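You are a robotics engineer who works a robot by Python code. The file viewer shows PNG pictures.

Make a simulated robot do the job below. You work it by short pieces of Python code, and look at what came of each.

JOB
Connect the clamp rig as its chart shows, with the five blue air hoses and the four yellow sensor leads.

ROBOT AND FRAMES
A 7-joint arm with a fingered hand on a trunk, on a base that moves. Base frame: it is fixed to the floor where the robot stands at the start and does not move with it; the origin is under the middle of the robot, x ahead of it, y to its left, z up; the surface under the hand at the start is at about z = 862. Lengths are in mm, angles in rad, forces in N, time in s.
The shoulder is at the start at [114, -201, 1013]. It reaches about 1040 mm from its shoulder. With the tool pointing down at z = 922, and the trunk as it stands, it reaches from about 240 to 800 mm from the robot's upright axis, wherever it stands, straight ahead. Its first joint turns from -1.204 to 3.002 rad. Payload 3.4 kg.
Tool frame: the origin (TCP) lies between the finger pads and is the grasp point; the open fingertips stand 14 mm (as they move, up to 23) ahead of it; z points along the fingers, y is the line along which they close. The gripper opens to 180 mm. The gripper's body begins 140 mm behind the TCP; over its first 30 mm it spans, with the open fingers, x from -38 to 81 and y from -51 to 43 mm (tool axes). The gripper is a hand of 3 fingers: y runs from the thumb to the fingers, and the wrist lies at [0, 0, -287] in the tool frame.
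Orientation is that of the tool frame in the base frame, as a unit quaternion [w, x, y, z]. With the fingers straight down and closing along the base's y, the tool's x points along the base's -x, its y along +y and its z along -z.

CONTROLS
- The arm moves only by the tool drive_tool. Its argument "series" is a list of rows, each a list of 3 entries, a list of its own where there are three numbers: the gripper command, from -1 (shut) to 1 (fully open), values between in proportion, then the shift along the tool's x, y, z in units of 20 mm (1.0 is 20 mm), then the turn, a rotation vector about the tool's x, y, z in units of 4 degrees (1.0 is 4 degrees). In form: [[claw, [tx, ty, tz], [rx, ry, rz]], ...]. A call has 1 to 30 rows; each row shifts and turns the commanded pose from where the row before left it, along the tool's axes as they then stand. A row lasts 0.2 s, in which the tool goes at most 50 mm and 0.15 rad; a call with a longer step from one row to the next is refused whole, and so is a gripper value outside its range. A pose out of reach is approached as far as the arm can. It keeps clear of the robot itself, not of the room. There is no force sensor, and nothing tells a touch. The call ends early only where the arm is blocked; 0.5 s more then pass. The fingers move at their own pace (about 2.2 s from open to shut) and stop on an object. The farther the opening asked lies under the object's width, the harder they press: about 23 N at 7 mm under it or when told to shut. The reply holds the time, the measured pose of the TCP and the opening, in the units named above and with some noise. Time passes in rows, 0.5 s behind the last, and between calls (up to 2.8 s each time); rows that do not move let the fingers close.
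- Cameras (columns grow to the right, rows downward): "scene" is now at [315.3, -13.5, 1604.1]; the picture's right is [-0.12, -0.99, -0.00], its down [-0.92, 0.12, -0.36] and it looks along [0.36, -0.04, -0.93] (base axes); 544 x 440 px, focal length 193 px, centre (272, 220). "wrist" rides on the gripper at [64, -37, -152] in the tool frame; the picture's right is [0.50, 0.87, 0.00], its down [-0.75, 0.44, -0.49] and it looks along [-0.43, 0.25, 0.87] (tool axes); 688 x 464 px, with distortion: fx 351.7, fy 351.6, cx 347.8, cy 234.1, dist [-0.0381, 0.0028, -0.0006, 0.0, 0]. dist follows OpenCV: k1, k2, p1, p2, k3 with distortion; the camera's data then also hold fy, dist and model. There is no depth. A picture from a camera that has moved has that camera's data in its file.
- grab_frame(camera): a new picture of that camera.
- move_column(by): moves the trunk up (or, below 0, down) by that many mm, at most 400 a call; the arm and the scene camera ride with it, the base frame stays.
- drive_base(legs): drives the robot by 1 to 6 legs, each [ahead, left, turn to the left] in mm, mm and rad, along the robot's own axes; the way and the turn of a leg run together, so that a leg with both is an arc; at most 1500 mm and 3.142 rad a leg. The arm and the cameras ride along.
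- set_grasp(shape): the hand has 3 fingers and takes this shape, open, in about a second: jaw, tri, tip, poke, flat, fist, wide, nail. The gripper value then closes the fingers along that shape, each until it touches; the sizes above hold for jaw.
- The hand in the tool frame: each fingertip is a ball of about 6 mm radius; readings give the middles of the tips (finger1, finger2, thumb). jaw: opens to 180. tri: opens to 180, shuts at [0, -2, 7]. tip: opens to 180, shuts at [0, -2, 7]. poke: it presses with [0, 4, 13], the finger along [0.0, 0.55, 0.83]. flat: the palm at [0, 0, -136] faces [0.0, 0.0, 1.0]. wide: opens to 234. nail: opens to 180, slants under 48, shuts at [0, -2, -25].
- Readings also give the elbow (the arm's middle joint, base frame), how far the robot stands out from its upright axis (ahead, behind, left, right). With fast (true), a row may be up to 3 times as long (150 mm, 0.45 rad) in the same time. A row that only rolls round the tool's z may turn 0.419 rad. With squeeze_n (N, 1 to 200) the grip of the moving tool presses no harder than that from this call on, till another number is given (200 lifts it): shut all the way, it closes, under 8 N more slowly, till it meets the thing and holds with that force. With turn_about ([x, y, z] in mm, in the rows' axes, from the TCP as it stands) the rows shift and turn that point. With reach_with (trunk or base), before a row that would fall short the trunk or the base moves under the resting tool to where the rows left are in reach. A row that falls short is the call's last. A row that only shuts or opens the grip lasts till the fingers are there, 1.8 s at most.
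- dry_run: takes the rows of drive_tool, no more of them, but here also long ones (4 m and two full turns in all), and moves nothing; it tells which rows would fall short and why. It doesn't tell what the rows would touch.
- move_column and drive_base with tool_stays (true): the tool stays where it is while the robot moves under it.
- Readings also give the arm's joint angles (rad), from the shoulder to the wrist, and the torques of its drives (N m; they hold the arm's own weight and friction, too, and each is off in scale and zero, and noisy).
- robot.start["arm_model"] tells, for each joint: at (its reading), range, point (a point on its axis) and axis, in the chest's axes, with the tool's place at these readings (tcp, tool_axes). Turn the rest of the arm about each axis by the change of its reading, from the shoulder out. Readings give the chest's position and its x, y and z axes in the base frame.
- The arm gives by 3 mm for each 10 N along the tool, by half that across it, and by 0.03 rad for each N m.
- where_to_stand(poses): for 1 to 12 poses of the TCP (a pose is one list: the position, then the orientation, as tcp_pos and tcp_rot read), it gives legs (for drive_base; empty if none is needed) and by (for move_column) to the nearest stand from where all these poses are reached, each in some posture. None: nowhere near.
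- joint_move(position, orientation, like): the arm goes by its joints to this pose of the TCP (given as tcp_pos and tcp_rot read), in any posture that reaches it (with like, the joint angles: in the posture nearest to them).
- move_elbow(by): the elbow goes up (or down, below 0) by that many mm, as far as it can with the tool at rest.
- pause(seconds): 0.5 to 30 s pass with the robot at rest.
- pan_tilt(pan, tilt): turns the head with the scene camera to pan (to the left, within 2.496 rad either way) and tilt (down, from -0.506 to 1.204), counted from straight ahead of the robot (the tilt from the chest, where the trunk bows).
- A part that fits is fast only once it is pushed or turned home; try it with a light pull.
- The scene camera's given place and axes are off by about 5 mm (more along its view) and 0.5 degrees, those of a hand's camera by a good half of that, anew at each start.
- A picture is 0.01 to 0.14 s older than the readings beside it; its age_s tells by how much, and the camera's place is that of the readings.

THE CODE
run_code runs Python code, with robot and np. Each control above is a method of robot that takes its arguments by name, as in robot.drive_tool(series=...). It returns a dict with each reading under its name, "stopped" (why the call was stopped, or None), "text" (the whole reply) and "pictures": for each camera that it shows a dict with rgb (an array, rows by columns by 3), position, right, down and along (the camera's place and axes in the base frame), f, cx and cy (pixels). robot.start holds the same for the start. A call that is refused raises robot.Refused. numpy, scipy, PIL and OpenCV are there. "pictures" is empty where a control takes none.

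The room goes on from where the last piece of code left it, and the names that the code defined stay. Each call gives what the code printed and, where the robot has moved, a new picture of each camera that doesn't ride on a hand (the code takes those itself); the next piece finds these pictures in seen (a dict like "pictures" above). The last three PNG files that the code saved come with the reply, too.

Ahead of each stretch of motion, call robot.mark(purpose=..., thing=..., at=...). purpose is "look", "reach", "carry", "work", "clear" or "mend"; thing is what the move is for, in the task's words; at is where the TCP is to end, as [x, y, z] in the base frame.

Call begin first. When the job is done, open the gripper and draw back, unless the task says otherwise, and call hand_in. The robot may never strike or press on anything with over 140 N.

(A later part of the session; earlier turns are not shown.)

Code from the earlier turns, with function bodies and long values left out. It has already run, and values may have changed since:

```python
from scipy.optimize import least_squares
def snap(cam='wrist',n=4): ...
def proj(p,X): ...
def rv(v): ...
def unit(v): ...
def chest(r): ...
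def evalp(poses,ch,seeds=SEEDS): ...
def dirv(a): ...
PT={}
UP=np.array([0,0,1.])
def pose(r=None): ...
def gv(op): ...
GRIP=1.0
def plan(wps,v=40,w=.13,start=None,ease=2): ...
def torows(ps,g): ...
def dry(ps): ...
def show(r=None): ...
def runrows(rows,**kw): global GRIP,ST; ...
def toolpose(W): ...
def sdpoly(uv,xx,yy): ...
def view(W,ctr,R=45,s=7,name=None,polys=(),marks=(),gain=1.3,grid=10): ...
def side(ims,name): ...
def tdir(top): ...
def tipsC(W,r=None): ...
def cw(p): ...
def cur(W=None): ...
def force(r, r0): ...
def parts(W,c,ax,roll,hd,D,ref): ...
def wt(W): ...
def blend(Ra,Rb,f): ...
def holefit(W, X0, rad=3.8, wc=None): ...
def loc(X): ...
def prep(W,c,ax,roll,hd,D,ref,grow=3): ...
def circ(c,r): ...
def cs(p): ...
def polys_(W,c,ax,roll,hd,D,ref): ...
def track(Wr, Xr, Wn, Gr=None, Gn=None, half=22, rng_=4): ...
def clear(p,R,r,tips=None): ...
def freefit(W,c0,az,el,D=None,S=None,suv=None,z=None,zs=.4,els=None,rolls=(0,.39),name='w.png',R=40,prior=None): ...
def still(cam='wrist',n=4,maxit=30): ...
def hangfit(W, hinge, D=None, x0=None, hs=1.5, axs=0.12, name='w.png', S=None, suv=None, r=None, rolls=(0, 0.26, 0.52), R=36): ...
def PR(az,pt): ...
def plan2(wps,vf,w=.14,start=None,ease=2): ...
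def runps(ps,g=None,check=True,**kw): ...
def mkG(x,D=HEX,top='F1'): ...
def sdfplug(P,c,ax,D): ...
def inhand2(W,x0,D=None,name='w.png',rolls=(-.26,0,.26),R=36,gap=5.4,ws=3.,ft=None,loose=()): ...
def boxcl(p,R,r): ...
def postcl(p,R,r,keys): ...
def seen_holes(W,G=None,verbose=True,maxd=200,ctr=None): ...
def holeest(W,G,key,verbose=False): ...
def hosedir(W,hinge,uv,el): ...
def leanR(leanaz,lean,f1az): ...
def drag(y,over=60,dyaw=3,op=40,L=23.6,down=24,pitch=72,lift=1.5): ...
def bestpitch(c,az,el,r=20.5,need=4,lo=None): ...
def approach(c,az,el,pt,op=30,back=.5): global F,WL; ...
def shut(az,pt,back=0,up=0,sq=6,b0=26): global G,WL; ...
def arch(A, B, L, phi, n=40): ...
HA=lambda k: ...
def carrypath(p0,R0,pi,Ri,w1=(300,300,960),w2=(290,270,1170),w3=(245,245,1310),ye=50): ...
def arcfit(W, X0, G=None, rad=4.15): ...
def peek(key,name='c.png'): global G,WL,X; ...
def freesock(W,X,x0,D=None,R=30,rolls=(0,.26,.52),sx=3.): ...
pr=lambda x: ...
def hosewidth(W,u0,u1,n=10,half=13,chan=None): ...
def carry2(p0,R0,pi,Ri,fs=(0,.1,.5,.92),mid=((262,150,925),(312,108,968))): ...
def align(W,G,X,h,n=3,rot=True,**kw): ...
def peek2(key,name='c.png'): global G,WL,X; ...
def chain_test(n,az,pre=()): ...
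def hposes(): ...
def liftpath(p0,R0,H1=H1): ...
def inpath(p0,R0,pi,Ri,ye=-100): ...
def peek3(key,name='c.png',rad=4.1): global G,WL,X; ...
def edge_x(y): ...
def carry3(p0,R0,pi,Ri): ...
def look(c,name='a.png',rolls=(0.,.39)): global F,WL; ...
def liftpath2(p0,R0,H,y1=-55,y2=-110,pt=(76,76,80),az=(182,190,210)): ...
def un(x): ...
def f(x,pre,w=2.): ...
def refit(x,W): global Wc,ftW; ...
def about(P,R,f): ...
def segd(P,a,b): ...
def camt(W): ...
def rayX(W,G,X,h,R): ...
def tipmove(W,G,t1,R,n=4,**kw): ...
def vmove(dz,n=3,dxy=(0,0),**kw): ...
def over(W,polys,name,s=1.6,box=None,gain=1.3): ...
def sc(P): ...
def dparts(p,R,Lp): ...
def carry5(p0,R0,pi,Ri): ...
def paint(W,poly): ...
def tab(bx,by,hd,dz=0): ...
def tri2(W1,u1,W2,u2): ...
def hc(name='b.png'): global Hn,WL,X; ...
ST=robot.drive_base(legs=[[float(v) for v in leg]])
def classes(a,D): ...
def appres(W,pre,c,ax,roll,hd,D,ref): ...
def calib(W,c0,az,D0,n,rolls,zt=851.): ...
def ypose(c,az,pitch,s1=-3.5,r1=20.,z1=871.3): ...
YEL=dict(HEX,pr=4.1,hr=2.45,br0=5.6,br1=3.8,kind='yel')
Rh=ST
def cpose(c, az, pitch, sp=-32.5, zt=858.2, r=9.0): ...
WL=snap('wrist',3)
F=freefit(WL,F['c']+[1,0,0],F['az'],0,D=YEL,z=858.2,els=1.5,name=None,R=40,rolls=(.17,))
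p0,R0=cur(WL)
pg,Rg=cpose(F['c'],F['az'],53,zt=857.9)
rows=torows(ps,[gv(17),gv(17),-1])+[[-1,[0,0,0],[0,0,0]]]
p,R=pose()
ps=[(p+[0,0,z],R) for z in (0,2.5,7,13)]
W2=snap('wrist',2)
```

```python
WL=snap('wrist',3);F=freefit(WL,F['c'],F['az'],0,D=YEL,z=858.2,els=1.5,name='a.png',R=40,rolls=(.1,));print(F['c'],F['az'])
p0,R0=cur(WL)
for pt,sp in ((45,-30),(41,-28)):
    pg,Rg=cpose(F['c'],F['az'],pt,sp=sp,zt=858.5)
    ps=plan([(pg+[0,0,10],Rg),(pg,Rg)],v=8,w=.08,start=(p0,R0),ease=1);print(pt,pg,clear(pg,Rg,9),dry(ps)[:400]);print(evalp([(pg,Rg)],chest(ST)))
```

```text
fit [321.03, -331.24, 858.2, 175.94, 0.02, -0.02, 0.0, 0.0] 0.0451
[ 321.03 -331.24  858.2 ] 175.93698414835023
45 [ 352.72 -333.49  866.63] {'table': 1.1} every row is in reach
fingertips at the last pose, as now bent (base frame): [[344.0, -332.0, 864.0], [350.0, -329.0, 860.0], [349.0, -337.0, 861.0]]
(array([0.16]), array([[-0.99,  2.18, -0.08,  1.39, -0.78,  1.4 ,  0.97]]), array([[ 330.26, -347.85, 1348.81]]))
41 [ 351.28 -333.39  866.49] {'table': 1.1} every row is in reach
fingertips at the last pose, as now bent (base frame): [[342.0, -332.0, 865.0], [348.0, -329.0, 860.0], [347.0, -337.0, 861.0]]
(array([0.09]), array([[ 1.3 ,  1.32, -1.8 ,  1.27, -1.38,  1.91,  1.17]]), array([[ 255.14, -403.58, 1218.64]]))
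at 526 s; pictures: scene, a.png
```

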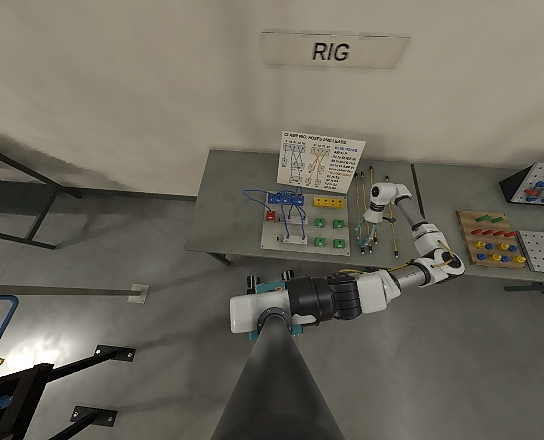

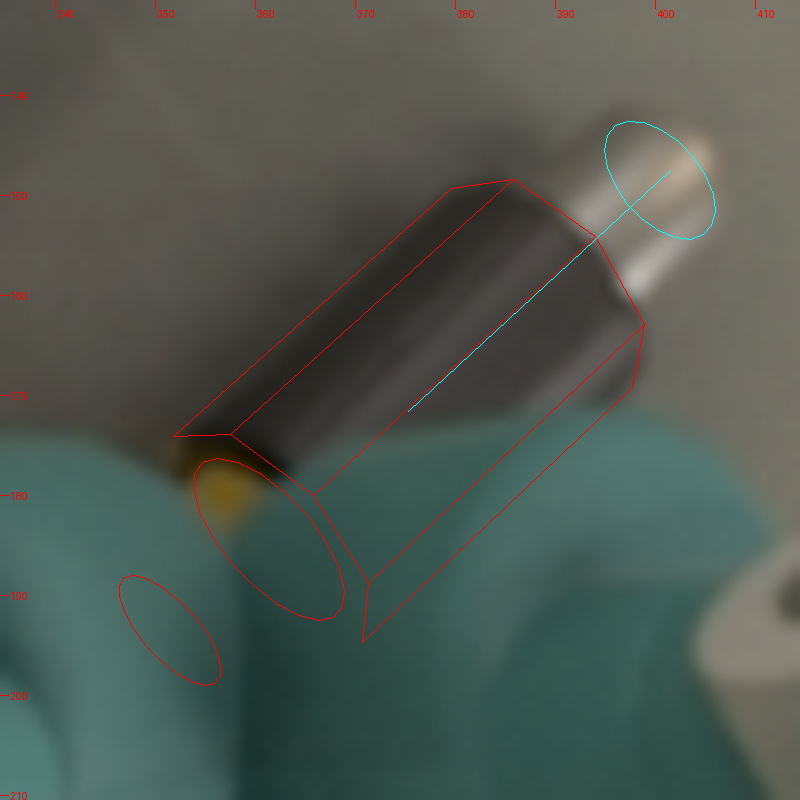

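```python
pg,Rg=cpose(F['c'],F['az'],43,sp=-30.5,zt=858.3)
ps=plan([(pg+[0,0,10],Rg)],v=8,w=.07,start=(p0,R0),ease=1);runps(ps,g=gv(15),check=False,squeeze_n=12)
WL=snap('wrist',3);F=freefit(WL,F['c'],F['az'],0,D=YEL,z=858.2,els=1.5,name=None,R=40,rolls=(.0,));print(F['c'],F['az'])
p0,R0=cur(WL);pg,Rg=cpose(F['c'],F['az'],43,sp=-30.5,zt=858.3);Rh=ST
ps=[(p0,R0),((p0+pg)/2+[0,0,.5],Rg),(pg+[0,0,1.8],Rg),(pg+[0,0,1.2],Rg)]
runrows(torows(ps,gv(15)));show()
W2=snap('wrist',2);print(tipsC(W2),force(ST,Rh))
view(cw(W2),(350,205),67,6,'a.png',gain=1.5)
```

```text
t 527.1 tcp [352.7, -334.0, 876.6] open 15.3 tips [[11.4, 6.8, 7.7], [-11.3, 6.7, 7.2], [0.4, -14.1, 6.9]] 
  q [0.888, 1.353, -1.22, 1.34, -1.511, 2.014, 1.222] tq [13.45, 13.92, 8.36, -0.32, 0.66, 0.88, -0.1] elbow [232.2, -405.2, 1199.3] stop None
  rows 4 err [-0.8  -0.45  0.23] [-0.41  0.12  0.23]
  fit [320.92, -332.71, 858.3, 178.17, -0.59, -0.1, -0.01, -0.01] 0.0547
[ 320.92 -332.71  858.3 ] 178.16719496221873
t 527.9 tcp [354.6, -332.4, 867.6] open 15.3 tips [[11.4, 6.8, 7.7], [-11.3, 6.7, 7.2], [-0.4, -13.0, 6.9]] 
  q [0.881, 1.337, -1.223, 1.335, -1.529, 2.005, 1.197] tq [12.84, 14.01, 8.32, -0.3, 0.57, 0.66, -0.15] elbow [233.5, -402.7, 1192.2] stop None
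[[ 338.79 -331.95  871.26]
 [ 352.95 -321.11  857.21]
 [ 352.64 -343.63  856.99]] [0.12 0.04 1.08]
at 528 s; pictures: scene, a.png
```

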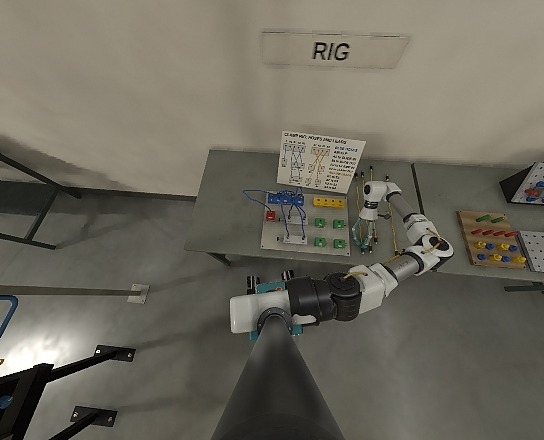

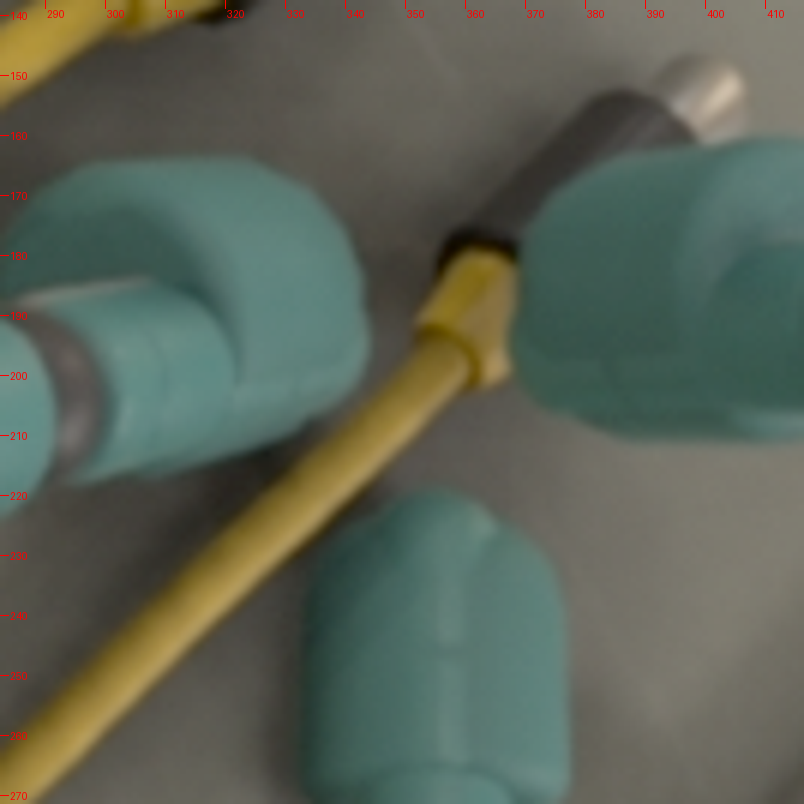

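```python
p,R=pose();ps=[(p,R),(p+[0,0,-1.4],R),(p+[0,0,-2.2],R)]
runrows(torows(ps,[gv(8),gv(3.5)])+[[gv(3.5),[0,0,0],[0,0,0]]]);show()
W2=snap('wrist',2);print(tipsC(W2),force(ST,Rh))
view(cw(W2),(350,205),67,6,'a.png',gain=1.5)
```

```text
t 529.3 tcp [354.2, -331.9, 866.3] open 7.8 tips [[2.6, 3.4, 4.0], [-5.1, 4.1, 6.4], [-0.5, -6.6, 5.6]] 
  q [0.878, 1.337, -1.223, 1.335, -1.529, 2.002, 1.196] tq [13.76, 14.64, 8.47, -0.15, 0.7, 0.81, -0.1] elbow [233.5, -402.7, 1192.2] stop None
[[ 348.59 -330.02  866.15]
 [ 351.28 -325.63  859.9 ]
 [ 352.38 -337.24  859.39]] [-0.48  0.16 -0.36]
at 529 s; pictures: scene, a.png
```

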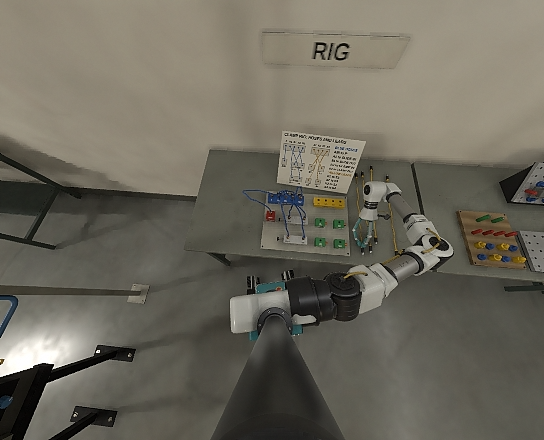

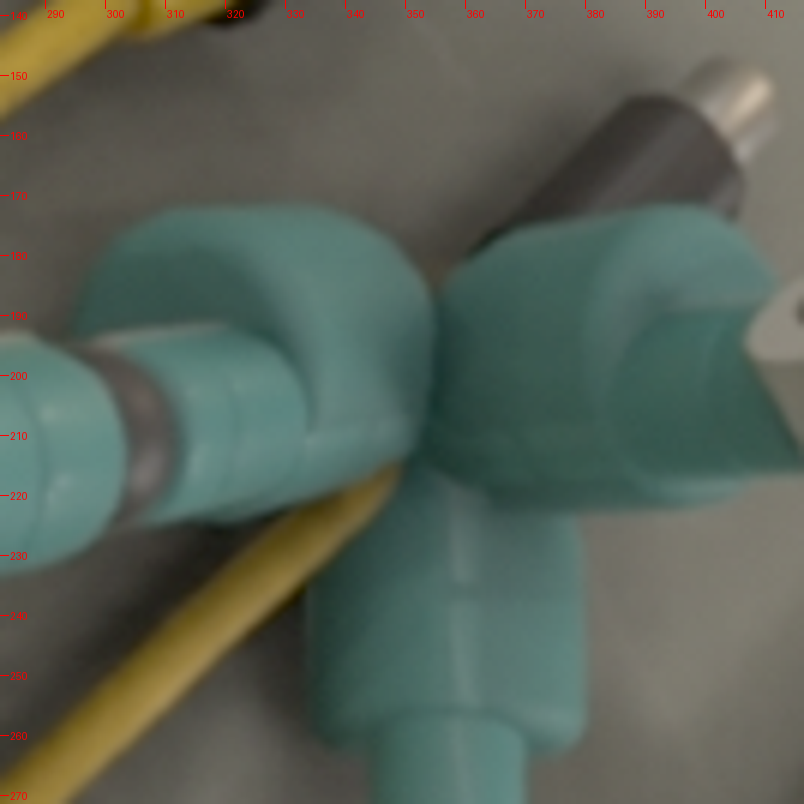

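```python
robot.mark(purpose='carry',thing='first yellow lead, near plug to S4',at=[356,-208,960])
p,R=pose();ps=[(p+[0,0,z],R) for z in (0,3,9,16)]
runrows(torows(ps,GRIP));show()
W2=snap('wrist',2);print(tipsC(W2),force(ST,Rh))
view(cw(W2),(350,205),67,6,'a.png',gain=1.5)
```

```text
t 530.4 tcp [353.3, -332.8, 880.7] open 7.8 tips [[2.6, 3.4, 4.0], [-5.1, 4.1, 6.4], [0.3, -6.8, 5.4]] 
  q [0.965, 1.361, -1.302, 1.361, -1.503, 2.011, 1.206] tq [13.78, 13.51, 8.53, -0.13, 0.88, 0.81, -0.12] elbow [234.3, -405.4, 1204.4] stop None
[[ 348.36 -331.76  879.44]
 [ 351.06 -327.37  873.2 ]
 [ 351.87 -339.55  873.26]] [-0.4  -0.81 -0.19]
at 530 s; pictures: scene, a.png
```

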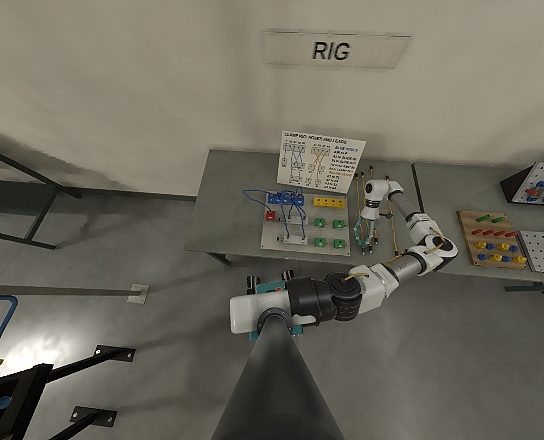

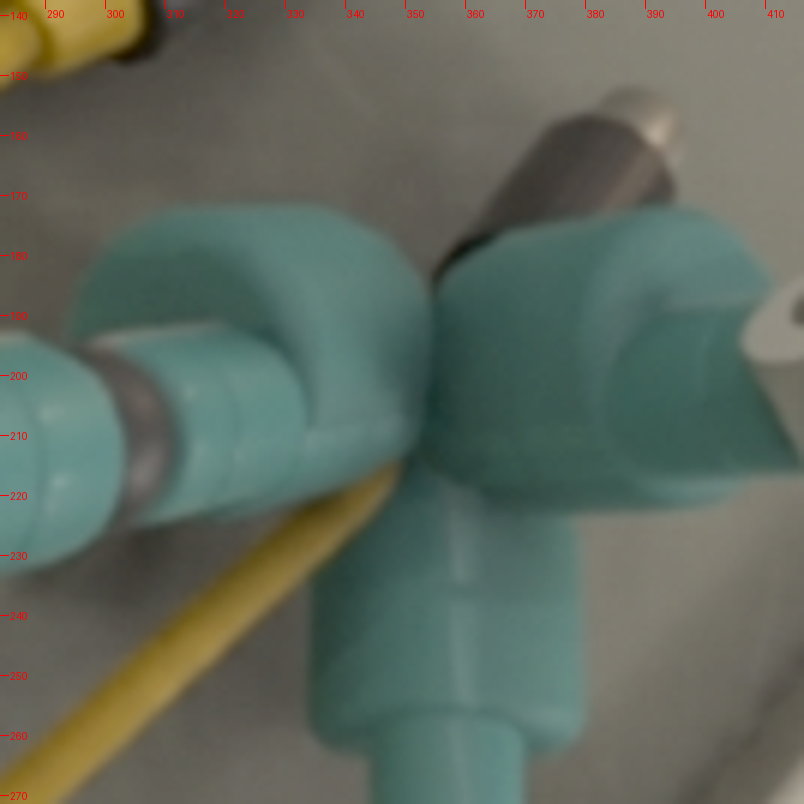

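```python
p0,R0=cur(W2);key='S4';hole=loc(PT[key])
def hpose(hole,R,h,hinge=(-1,0,17.)): return np.array(hole)+[0,0,43.4+h]-R@np.array(hinge),R
for az in (195,210,225):
    p1,R1=hpose(hole,leanR(az,18,az),16)
    ps=plan2([(p0+[-2,2,36],blend(R0,R1,.15)),((p0+p1)/2+[0,-12,32],blend(R0,R1,.6)),(p1,R1)],lambda p,f:np.interp(f,[0,.2,.8,1],[10,18,18,12]),w=.11,start=(p0,R0))
    print(az,len(ps),p1,dry(ps+[(p1-[0,0,40],R1)])[:300],evalp([(p1-[0,0,30],R1)],chest(ST))[:2])
```

```text
195 15 [ 349.95 -209.95  968.51] every row is in reach
fingertips at the last pose, as now bent (base frame): [[347.0, -209.0, 923.0], [352.0, -203.0, 924.0], [356.0, -214.0, 925.0]] (array([0.06]), array([[-0.79,  0.81,  1.03,  2.46, -1.88,  1.67,  1.1 ]]))
210 16 [ 350.68 -211.36  968.51] every row is in reach
fingertips at the last pose, as now bent (base frame): [[348.0, -212.0, 923.0], [351.0, -204.0, 924.0], [358.0, -214.0, 925.0]] (array([0.13]), array([[-0.78,  0.81,  1.03,  2.38, -1.8 ,  1.67,  0.79]]))
225 17 [ 351.75 -212.54  968.51] every row is in reach
fingertips at the last pose, as now bent (base frame): [[349.0, -213.0, 924.0], [350.0, -205.0, 925.0], [360.0, -213.0, 925.0]] (array([0.2]), array([[-0.85,  0.87,  1.04,  2.31, -1.71,  1.61,  0.52]]))
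at 530 s; pictures: scene
```

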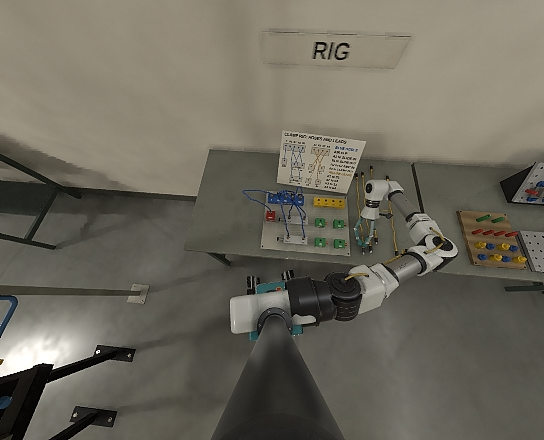

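```python
p1,R1=hpose(hole,leanR(215,18,215),16)
ps=plan2([(p0+[-2,2,36],blend(R0,R1,.15)),((p0+p1)/2+[0,-12,32],blend(R0,R1,.6)),(p1,R1)],lambda p,f:np.interp(f,[0,.2,.8,1],[10,18,18,10]),w=.11,start=(p0,R0),ease=3)
g0=GRIP;runps(ps,g=lambda f_:g0 if f_<.3 else -1,squeeze_n=12)
WL=snap('wrist',2);S=snap('scene',3)
side([view(cw(WL),(345,200),80,5.5,None,gain=1.5),view(cs(S),(560,-300,870),55,8,None,gain=1.4)],'a.png')
```

```text
t 534.3 tcp [349.3, -211.5, 969.1] open 7.8 tips [[2.4, 3.4, 5.3], [-5.1, 4.1, 6.4], [0.3, -6.8, 5.4]] 
  q [1.183, 2.164, -1.412, 2.382, -1.461, 0.969, 0.749] tq [-0.57, 7.71, 7.15, -1.11, 0.88, -0.02, -0.18] elbow [-35.5, -406.4, 1341.9] stop None
  rows 16 err [-1.7   0.28  0.59] [ 0.05 -0.35  0.33]
at 534 s; pictures: scene, a.png
```

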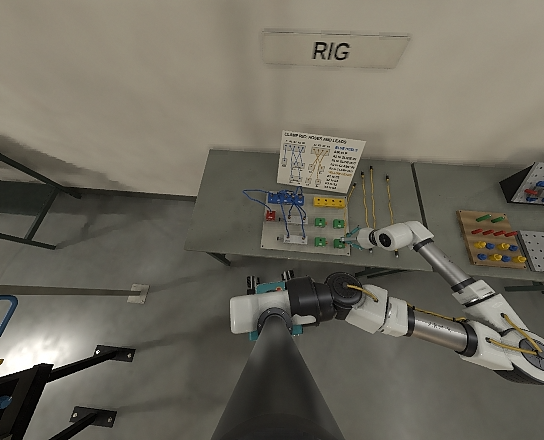

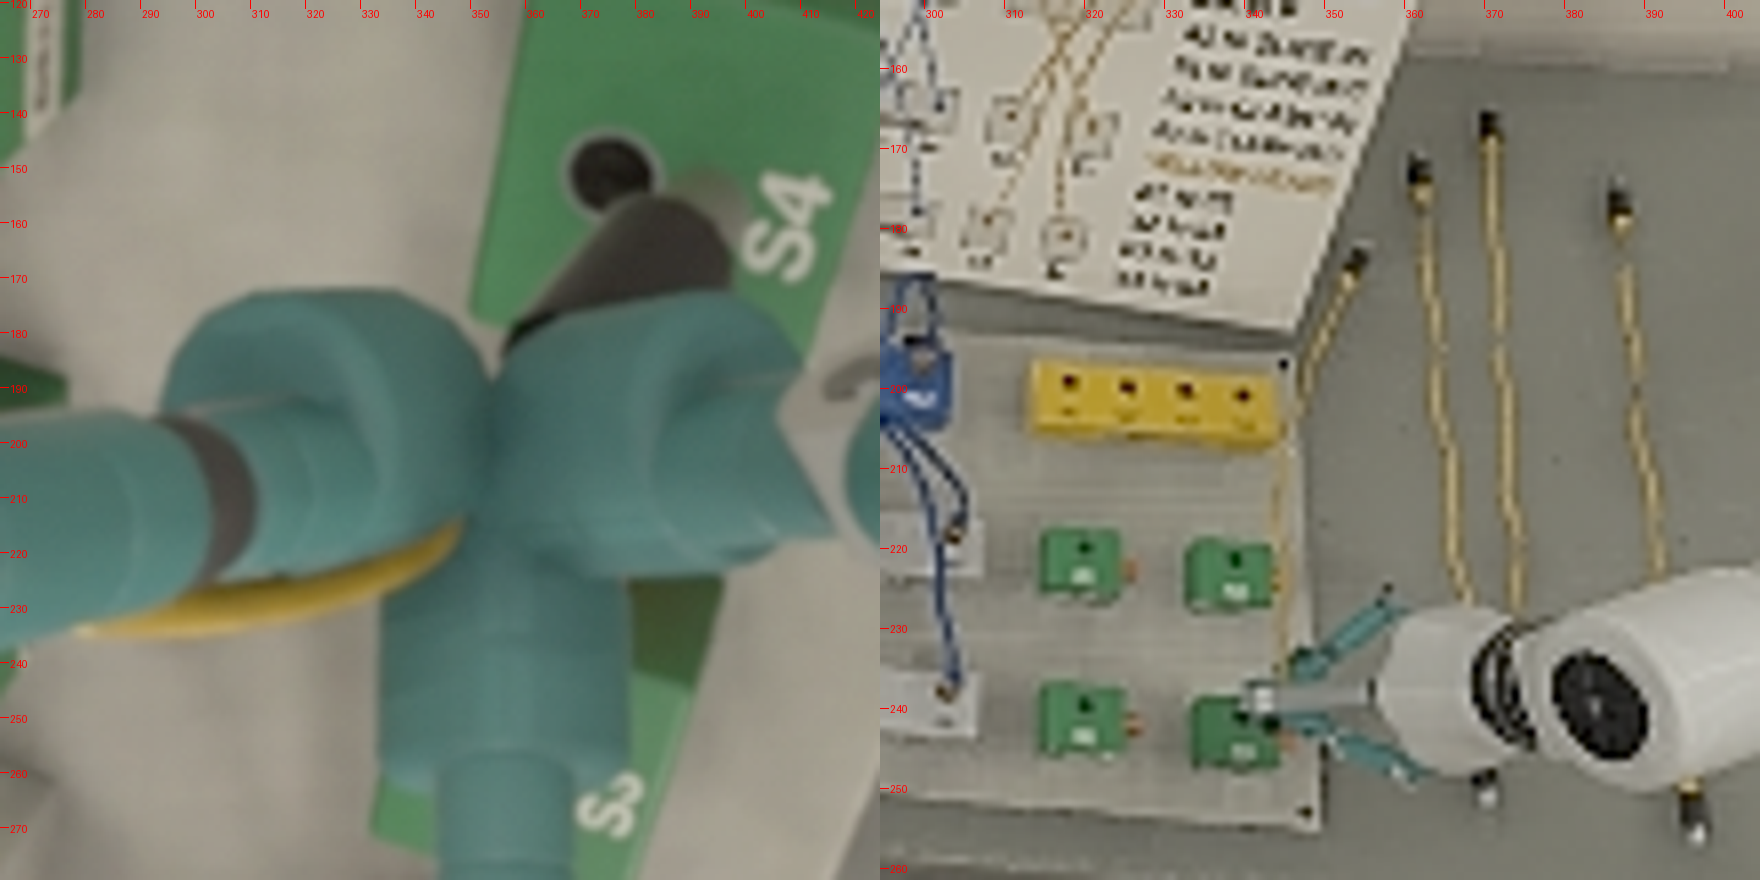

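```python
WL=still(maxit=12);print(WL['d'],WL['it']);S=snap('scene',8);a,Ra=toolpose(WL)
Hg=hangfit(WL,np.array([3,2,15.]),D=YEL,hs=4,axs=.35,name=None)
Xh,rr,nn,uv=holefit(WL,hole,5.2);print(Xh,Xh-hole,rr,nn,uv)
print('down in tool',-Ra[2],'axis',Hg['ax'])
hp=a+Ra@Hg['x'][:3];tp=a+Ra@Hg['tip'];cp=a+Ra@Hg['c']
side([Hg['im'],view(cs(S),hp,12,35,None,gain=1.4,polys=[np.array([hp,tp])],marks=[proj(cs(S),t_) for t_ in list(tipsC(WL))+[hole,cp]])],'a.png')
```

```text
3.2739156169253363 4
  fit [3.54, 4.15, 14.14, 0.19, 0.05, -0.45] 0.016 tip [ 344.63 -216.64  912.4 ] axis [-0.12 -0.15 -0.98]
  fit [3.54, 4.15, 14.14, 0.19, 0.05, -0.45] 0.016 tip [ 344.63 -216.64  912.4 ] axis [-0.12 -0.15 -0.98]
  fit [4.32, 3.32, 14.61, 0.16, 0.08, -0.04] 0.0185 tip [ 344.44 -215.84  911.73] axis [-0.13 -0.11 -0.99]
[ 356.86 -207.2   893.21] [1.16 0.69 0.  ] 4.917419566744293 32 [375.7  151.52]
down in tool [0.27 0.16 0.95] axis [0.44 0.19 0.88]
at 534 s; pictures: a.png
```

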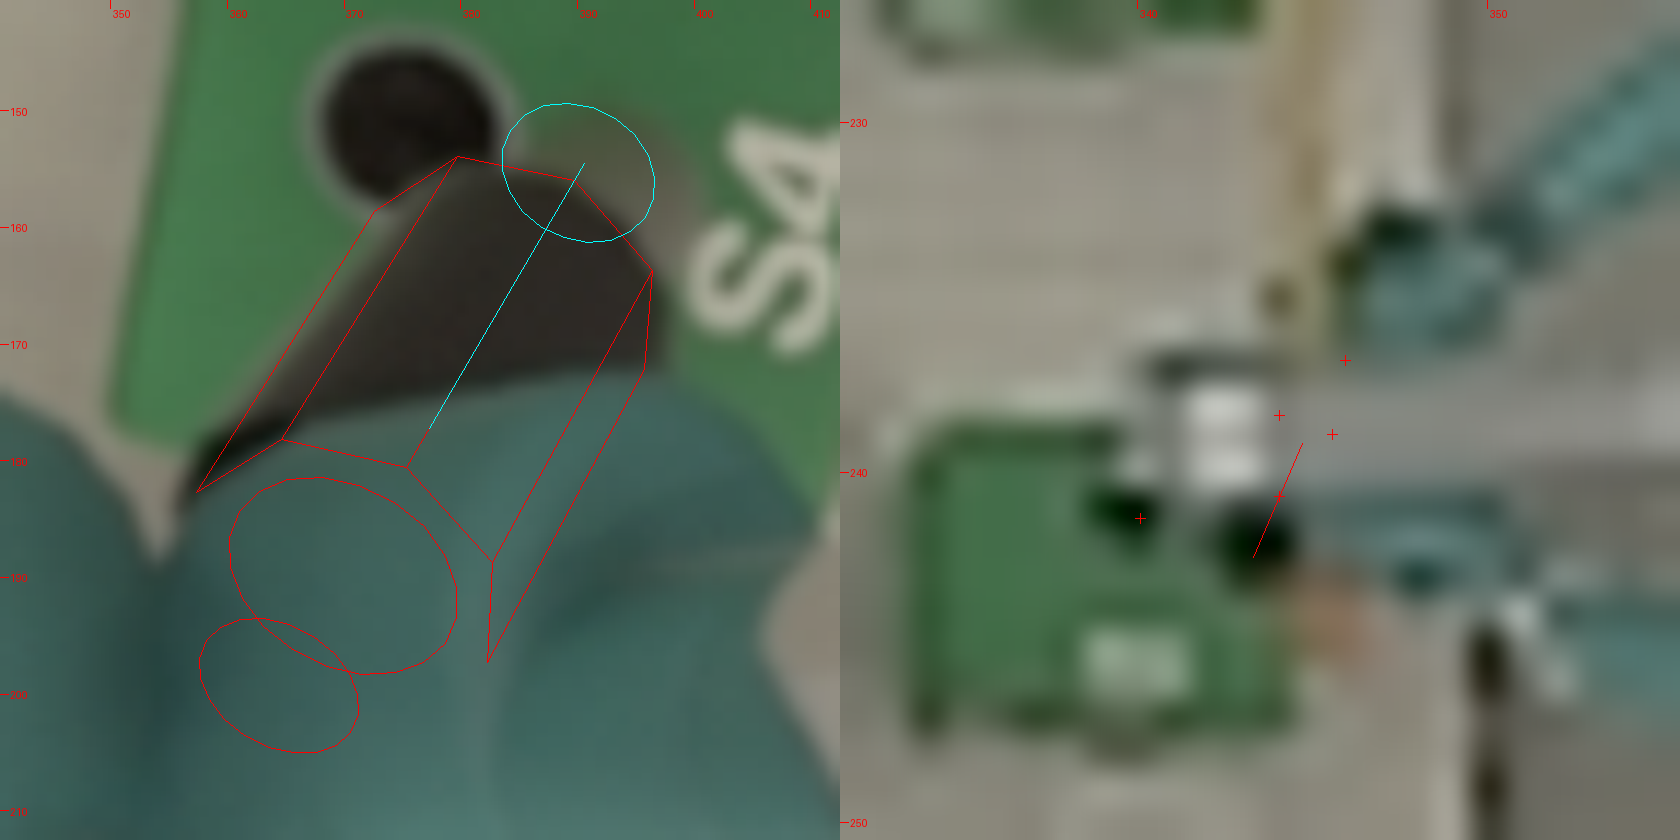

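```python
PINCH=np.array([-3.2,-1.8,6.5])
def yG(x,D=YEL):
    ax=unit([x[3],x[4],1]);c=x[:3]+ax*(D['L']/2+D['bl']);return dict(x=np.array(x),c=c,ax=ax,tip=c+ax*(D['L']/2+D['pl']),D=D,top='F1')
def yparts(Wt,x,D=YEL):
    G_=yG(x,D);return (G_['c'],G_['ax'],x[5],unit(PINCH-x[:3]),D,np.array([1.,0,0]))
def yprior(x,ln,ls):
    v=x[:3]-PINCH;ax=unit([x[3],x[4],1]);return np.r_[(v@ax-ln)/ls,(v-ax*(v@ax))/1.8]
def ptfit(W,body,pin,x0,ln=11.,ls=1.5,name='a.png',D=YEL):
    Wt=wt(W);B_=np.array(body,float).reshape(-1,2);P_=np.array(pin,float).reshape(-1,2)
    def f_(x):
        P,_=parts(Wt,*yparts(Wt,x,D));e=[sdpoly(proj(Wt,P['body']),B_[:,0],B_[:,1])/.5,sdpoly(proj(Wt,P['pin']),P_[:,0],P_[:,1])/.7] if len(P_) else [sdpoly(proj(Wt,P['body']),B_[:,0],B_[:,1])/.5]
        return np.concatenate(e+[yprior(x,ln,ls)])
    best=min((least_squares(f_,np.r_[x0[:5],ro],x_scale=[1,1,1,.05,.05,.1]) for ro in (0,.26,.52)),key=lambda s:s.cost);x=best.x;G_=yG(x,D);a,Ra=toolpose(W)
    print('fit',x.round(2),round(best.cost,2),'axis',G_['ax'],'base axis',Ra@G_['ax'],'tip',a+Ra@G_['tip'])
    G_['im']=view(Wt,G_['c'],36,11.5,name,polys=polys_(Wt,*yparts(Wt,x,D)),gain=1.6,grid=5);return G_
def yfit(W,x0,ln=11.,ls=1.5,name='a.png',D=YEL,rolls=None):
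    Wt=wt(W);best=None
    def f_(x,pre):
        e=appres(Wt,pre,*yparts(Wt,x,D));return np.r_[e/np.sqrt(1+(e/1.2)**2)**.5,yprior(x,ln,ls)*2]
    for ro in (rolls or (x0[5],)):
        x=np.r_[x0[:5],ro]
        for k in range(3):
            pre=prep(Wt,*yparts(Wt,x,D));sol=least_squares(f_,x,args=(pre,),x_scale=[1,1,1,.05,.05,.1],max_nfev=12);x=sol.x
        sc=sol.cost/len(sol.fun)
        if best is None or sc<best[0]: best=(sc,x)
    x=best[1];G_=yG(x,D);a,Ra=toolpose(W);print('fit',x.round(2),round(best[0],4),'axis',G_['ax'],'base axis',Ra@G_['ax'],'tip',a+Ra@G_['tip'])
    G_['im']=view(Wt,G_['c'],36,11.5,name,polys=polys_(Wt,*yparts(Wt,x,D)),gain=1.6,grid=5);return G_
x0=np.array([3,1.5,15,.78,.33,0])
G1=ptfit(WL,[(356,183.5),(359,177.5),(370,163.5),(376,157),(381,154.5),(389,156.5),(395.5,163),(397.5,170)],[(387,150.5),(393,149.3),(398,153),(399.5,159)],x0,name=None)
G2=yfit(WL,x0,name=None,rolls=(0,.26,.52));side([G1['im'],G2['im']],'a.png')
```

```text
fit [ 1.97  2.49 15.09  0.62  0.31 -0.02] 2.55 axis [0.51 0.26 0.82] base axis [-0.21 -0.19 -0.96] tip [ 342.67 -217.57  913.22]
fit [ 1.77 -0.12 14.89  0.7   0.43  0.59] 0.0245 axis [0.54 0.33 0.77] base axis [-0.3  -0.19 -0.93] tip [ 341.1  -218.65  914.97]
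at 534 s; pictures: a.png
```

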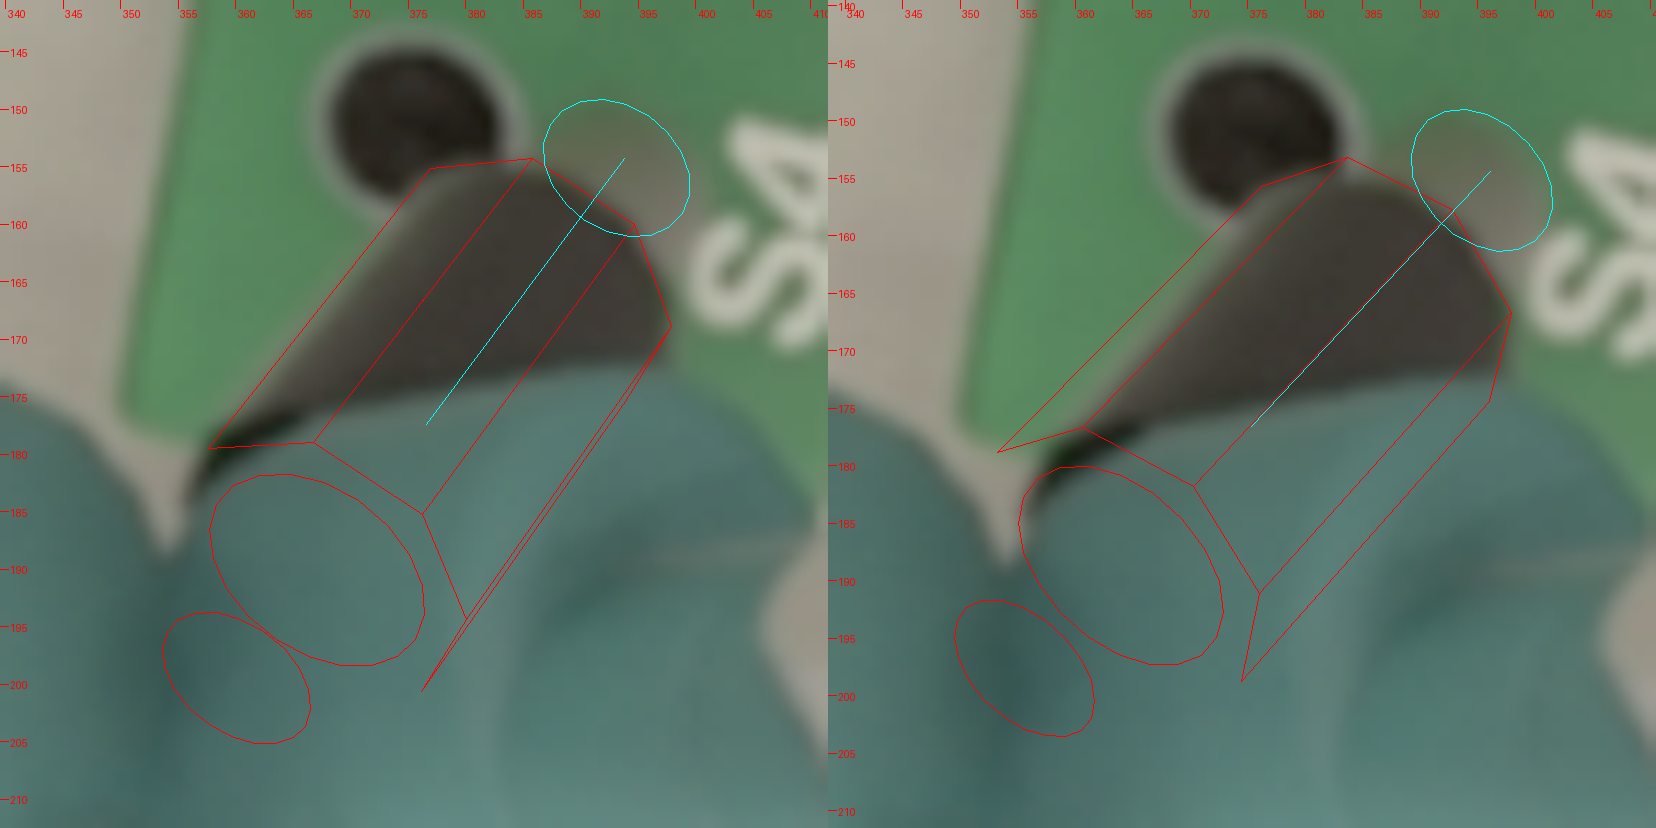

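```python
Hg=G1;Wh=WL;Gh=Hg;a,Ra=toolpose(WL)
Rn=rv([0,0,np.radians(15)])@rv(unit(np.cross(Ra@Hg['ax'],-UP))*np.radians(19))@Ra
t1=rayX(WL,Hg,Xh,8,Rn)+[0,0,8];pt=t1-Rn@Hg['tip'];print(pt,Rn[:,2],clear(pt-[0,0,22],Rn,8))
print(dry(plan([(pt,Rn),(pt-[0,0,36],Rn)],10,.08,start=(a,Ra)))[:200])
```

```text
[ 351.52 -222.41  958.28] [ 0.36  0.48 -0.8 ] {}
every row is in reach
fingertips at the last pose, as now bent (base frame): [[350.0, -221.0, 916.0], [349.0, -214.0, 919.0], [359.0, -221.0, 919.0]]
at 534 s; pictures: scene
```

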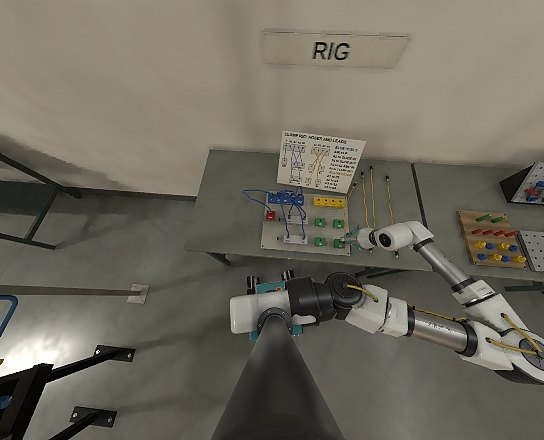

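```python
tipmove(WL,Hg,t1,Rn,6,squeeze_n=18);Rh=ST
WL=still(maxit=8);print(WL['it']);X=track(Wh,Xh,WL,Gh,Hg);print('track',X-Xh)
def ynear(W,X,G,R=30):
    a,Ra=toolpose(W);tip=a+Ra@G['tip'];print('tip-hole',tip-X,'axis',Ra@G['ax'])
    return view(cw(W),X,R,420/R,None,polys=[(circ(X,4.9),'yellow'),(circ(X,6.0),'yellow')],gain=1.6,grid=5)
G2=yfit(WL,Hg['x'],name=None);side([G2['im'],ynear(WL,X,G2)],'a.png')
```

```text
t 536.6 tcp [351.2, -221.2, 957.4] open 6.8 tips [[2.5, 3.1, 4.4], [-5.1, 4.1, 6.4], [-0.3, -5.7, 6.1]] 
  q [1.436, 2.292, -1.843, 2.196, -1.073, 0.862, -0.124] tq [-4.9, 3.02, 8.24, 0.91, 0.86, -0.04, -0.12] elbow [-94.4, -387.9, 1289.5] stop None
0
track [-0.75 -2.    0.  ]
fit [ 3.15  2.1  14.96  0.7   0.39 -0.37] 0.0038 axis [0.55 0.3  0.78] base axis [-0.04 -0.01 -1.  ] tip [ 353.11 -217.67  899.36]
tip-hole [-2.99 -8.48  6.15] axis [-0.04 -0.01 -1.  ]
at 537 s; pictures: scene, a.png
```

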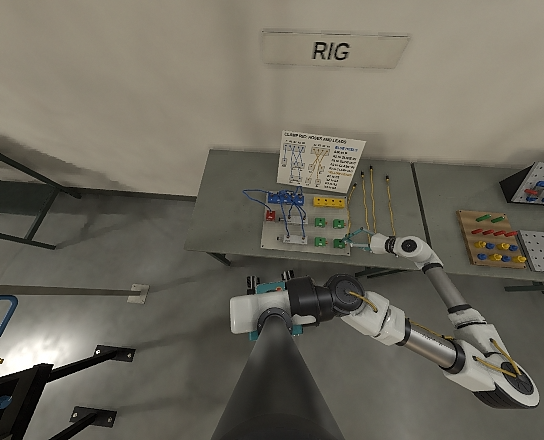

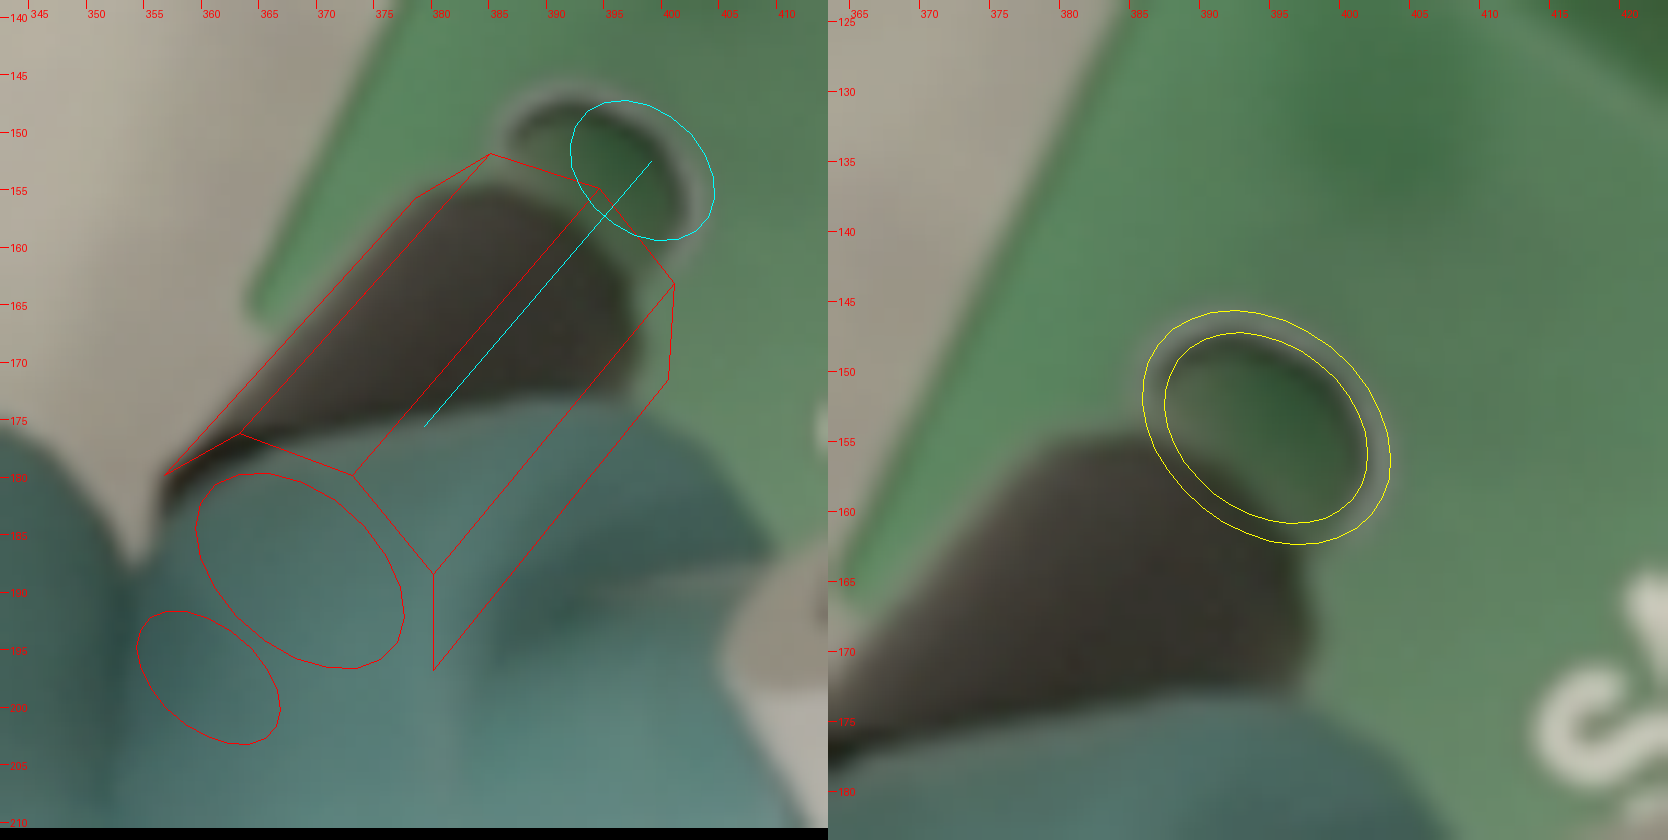

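```python
YEL['pr']=4.45
Hg=ptfit(WL,[(356.3,183),(359.5,177.5),(369,165.5),(376,157.5),(383,154.7),(391,157),(397,164),(398,170)],[(388,150.3),(393,148.7),(398.3,151.3),(401,156.5)],Hg['x'],name=None)
im=ynear(WL,X,Hg);side([Hg['im'],im],'a.png')
a,Ra=toolpose(WL);tip=a+Ra@Hg['tip'];d=Ra@unit(Hg['tip']-camt(WL));d=d/-d[2];h=tip[2]-X[2];print('h',h,'ray foot - hole',tip+d*h-X,d)
```

```text
fit [ 2.27  2.54 15.14  0.62  0.33 -0.01] 0.68 axis [0.51 0.27 0.82] base axis [ 0.01  0.03 -1.  ] tip [ 355.01 -214.9   899.55]
tip-hole [-1.09 -5.71  6.34] axis [ 0.01  0.03 -1.  ]
h 6.341487379895057 ray foot - hole [-0.04  0.13  0.  ] [ 0.17  0.92 -1.  ]
at 537 s; pictures: a.png
```

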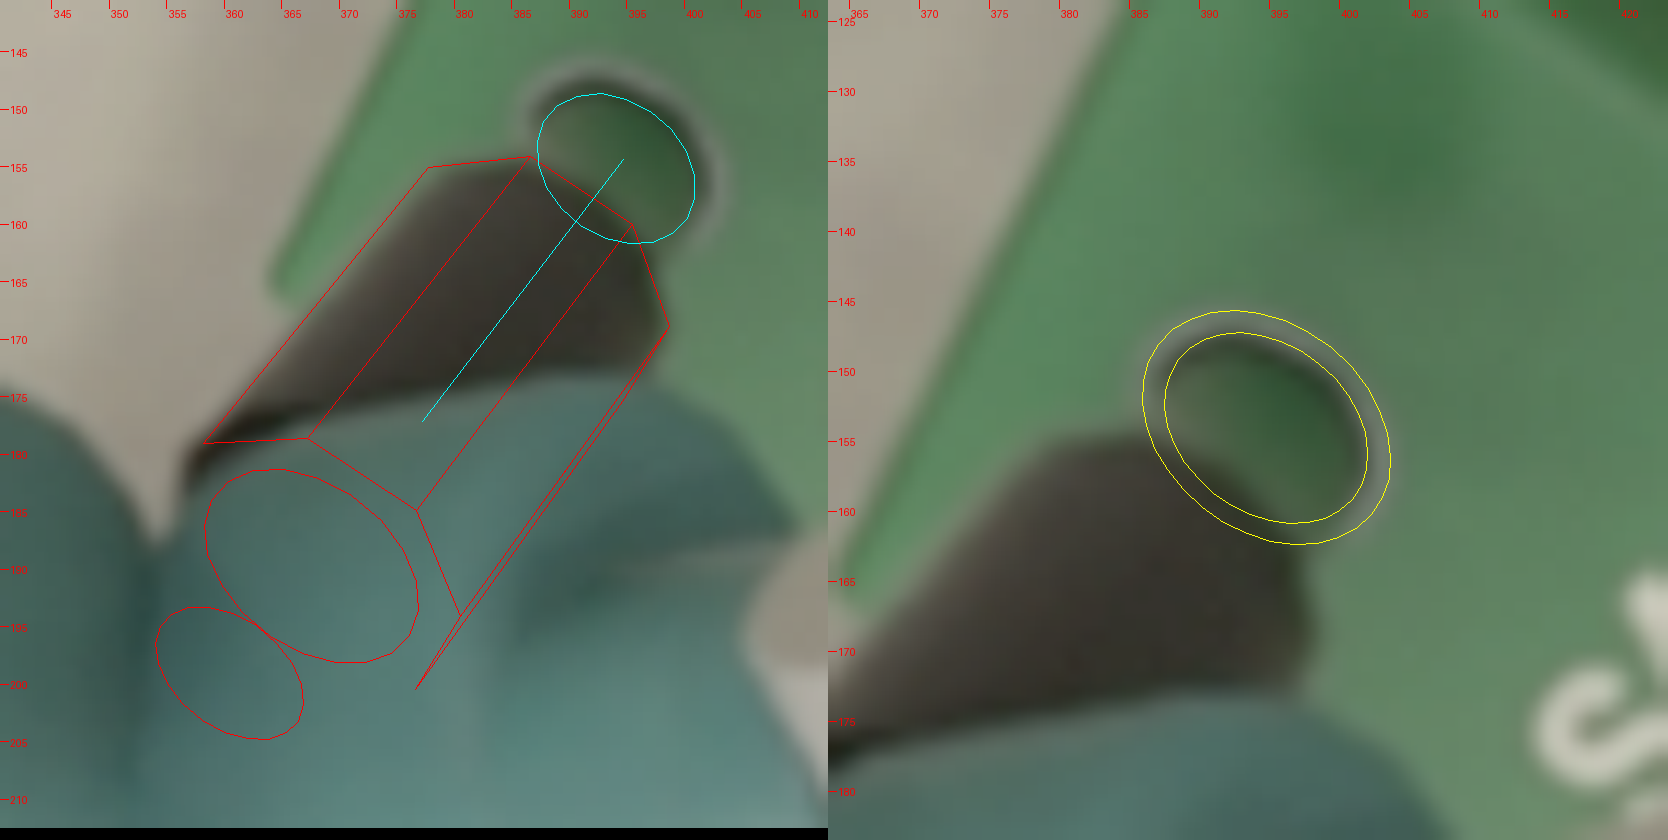

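```python
def enter(W,G,X,over=.6,down=3.2,**kw):
    a,Ra=toolpose(W);tip=a+Ra@G['tip'];d=Ra@unit(G['tip']-camt(W));d=d/-d[2];h=tip[2]-X[2];e=X-(tip+d*h);e[2]=0;H=h+over
    offs=[0*d,d*H*.3+e*.7,d*H*.68+e,d*H*.95+e,d*H+e+[0,0,-down*.55],d*H+e+[0,0,-down]]
    runrows(torows([(a+o_,Ra) for o_ in offs],GRIP),**kw);show()
def ycheck(name='a.png'):
    global WL,X
    WL=snap('wrist',3);X=track(Wh,Xh,WL,Gh,Hg);print('track',X-Xh,'F',force(ST,Rh));Wt=wt(WL)
    side([view(Wt,Hg['c'],36,11.5,None,polys=polys_(Wt,*yparts(Wt,Hg['x'])),gain=1.6,grid=5),ynear(WL,X,Hg)],name)
robot.mark(purpose='work',thing='push the first yellow lead into S4',at=[352,-215,938])
enter(WL,Hg,X);ycheck()
```

```text
t 537.9 tcp [351.6, -216.8, 947.0] open 6.8 tips [[2.5, 3.1, 4.4], [-5.1, 4.1, 6.4], [-0.3, -5.7, 6.1]] 
  q [1.436, 2.276, -1.871, 2.197, -1.084, 0.836, -0.129] tq [-4.19, 2.85, 7.68, 0.04, 0.72, 0.06, -0.18] elbow [-88.8, -390.0, 1287.8] stop None
track [-2.25  0.25  0.  ] F [0.1  0.52 0.83]
tip-hole [-0.65 -0.33 -1.35] axis [ 0.01  0.03 -1.  ]
at 538 s; pictures: scene, a.png
```

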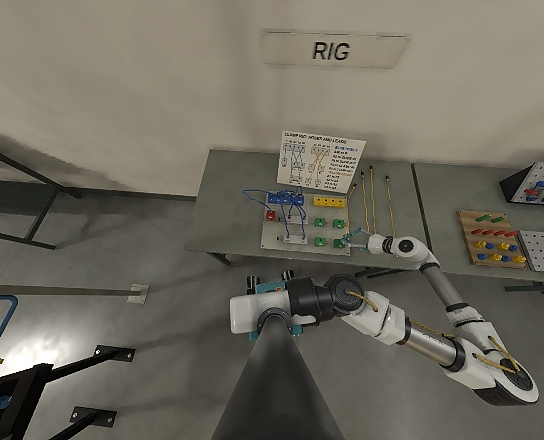

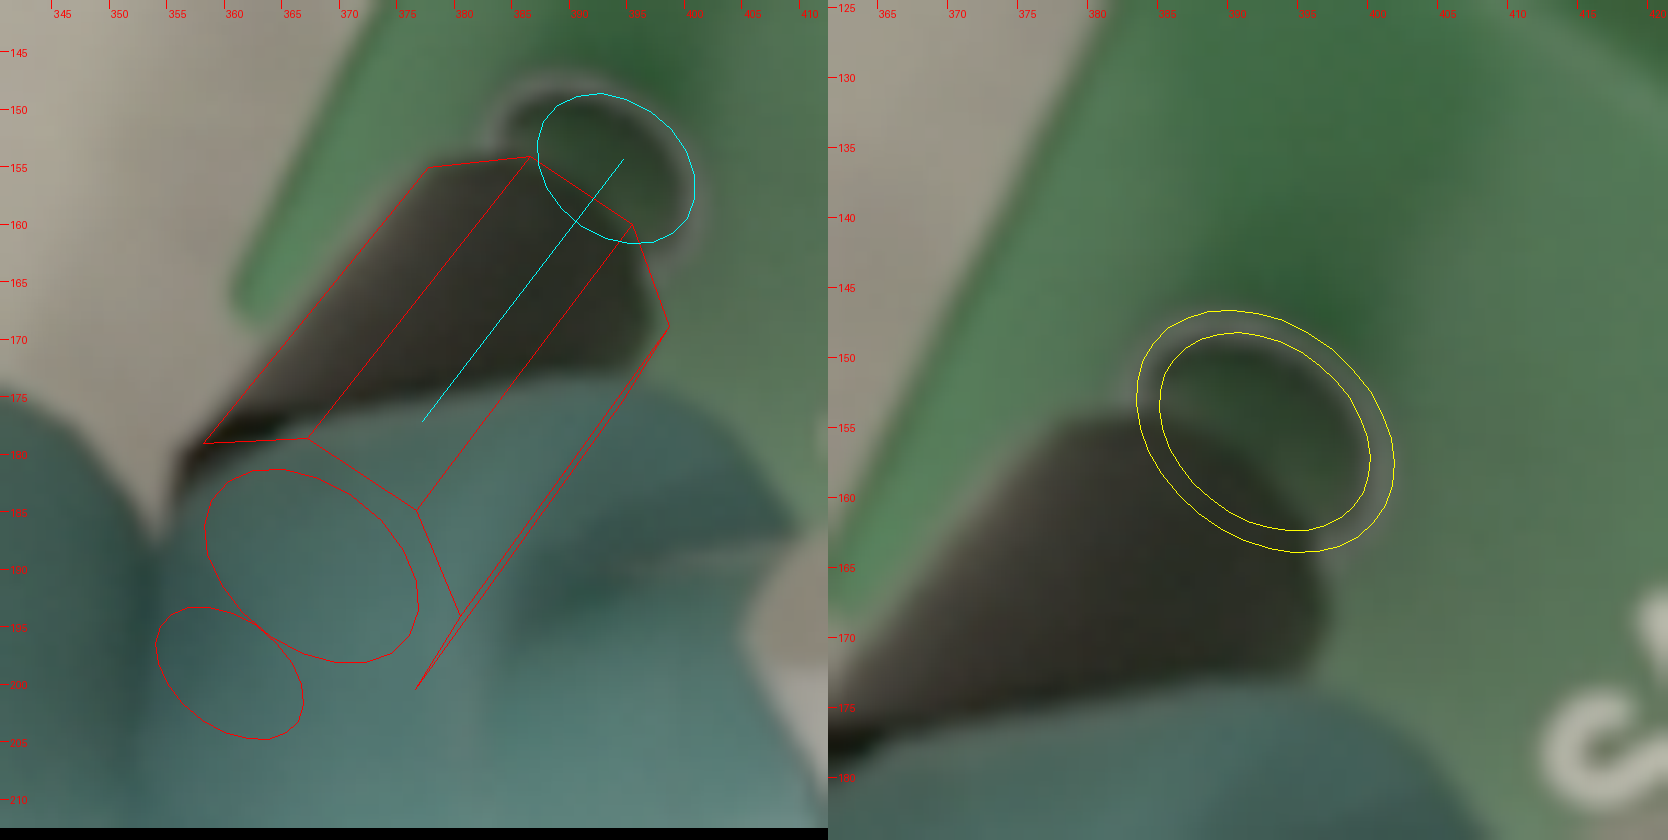

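```python
vmove(-7,3,dxy=(.7,0),squeeze_n=20);ycheck()
```

```text
t 538.8 tcp [353.7, -216.4, 943.5] open 6.9 tips [[2.5, 3.1, 4.4], [-4.7, 2.8, 6.3], [0.3, -7.0, 5.9]] 
  q [1.449, 2.272, -1.881, 2.192, -1.086, 0.834, -0.134] tq [-5.53, 2.77, 5.77, -0.1, -0.16, 0.39, -0.16] elbow [-89.0, -391.8, 1281.7] stop None
track [-0.5  -1.25  0.  ] F [-0.16 -0.41  6.72]
tip-hole [-0.01 -0.38 -7.28] axis [ 0.01  0.03 -1.  ]
at 539 s; pictures: scene, a.png
```

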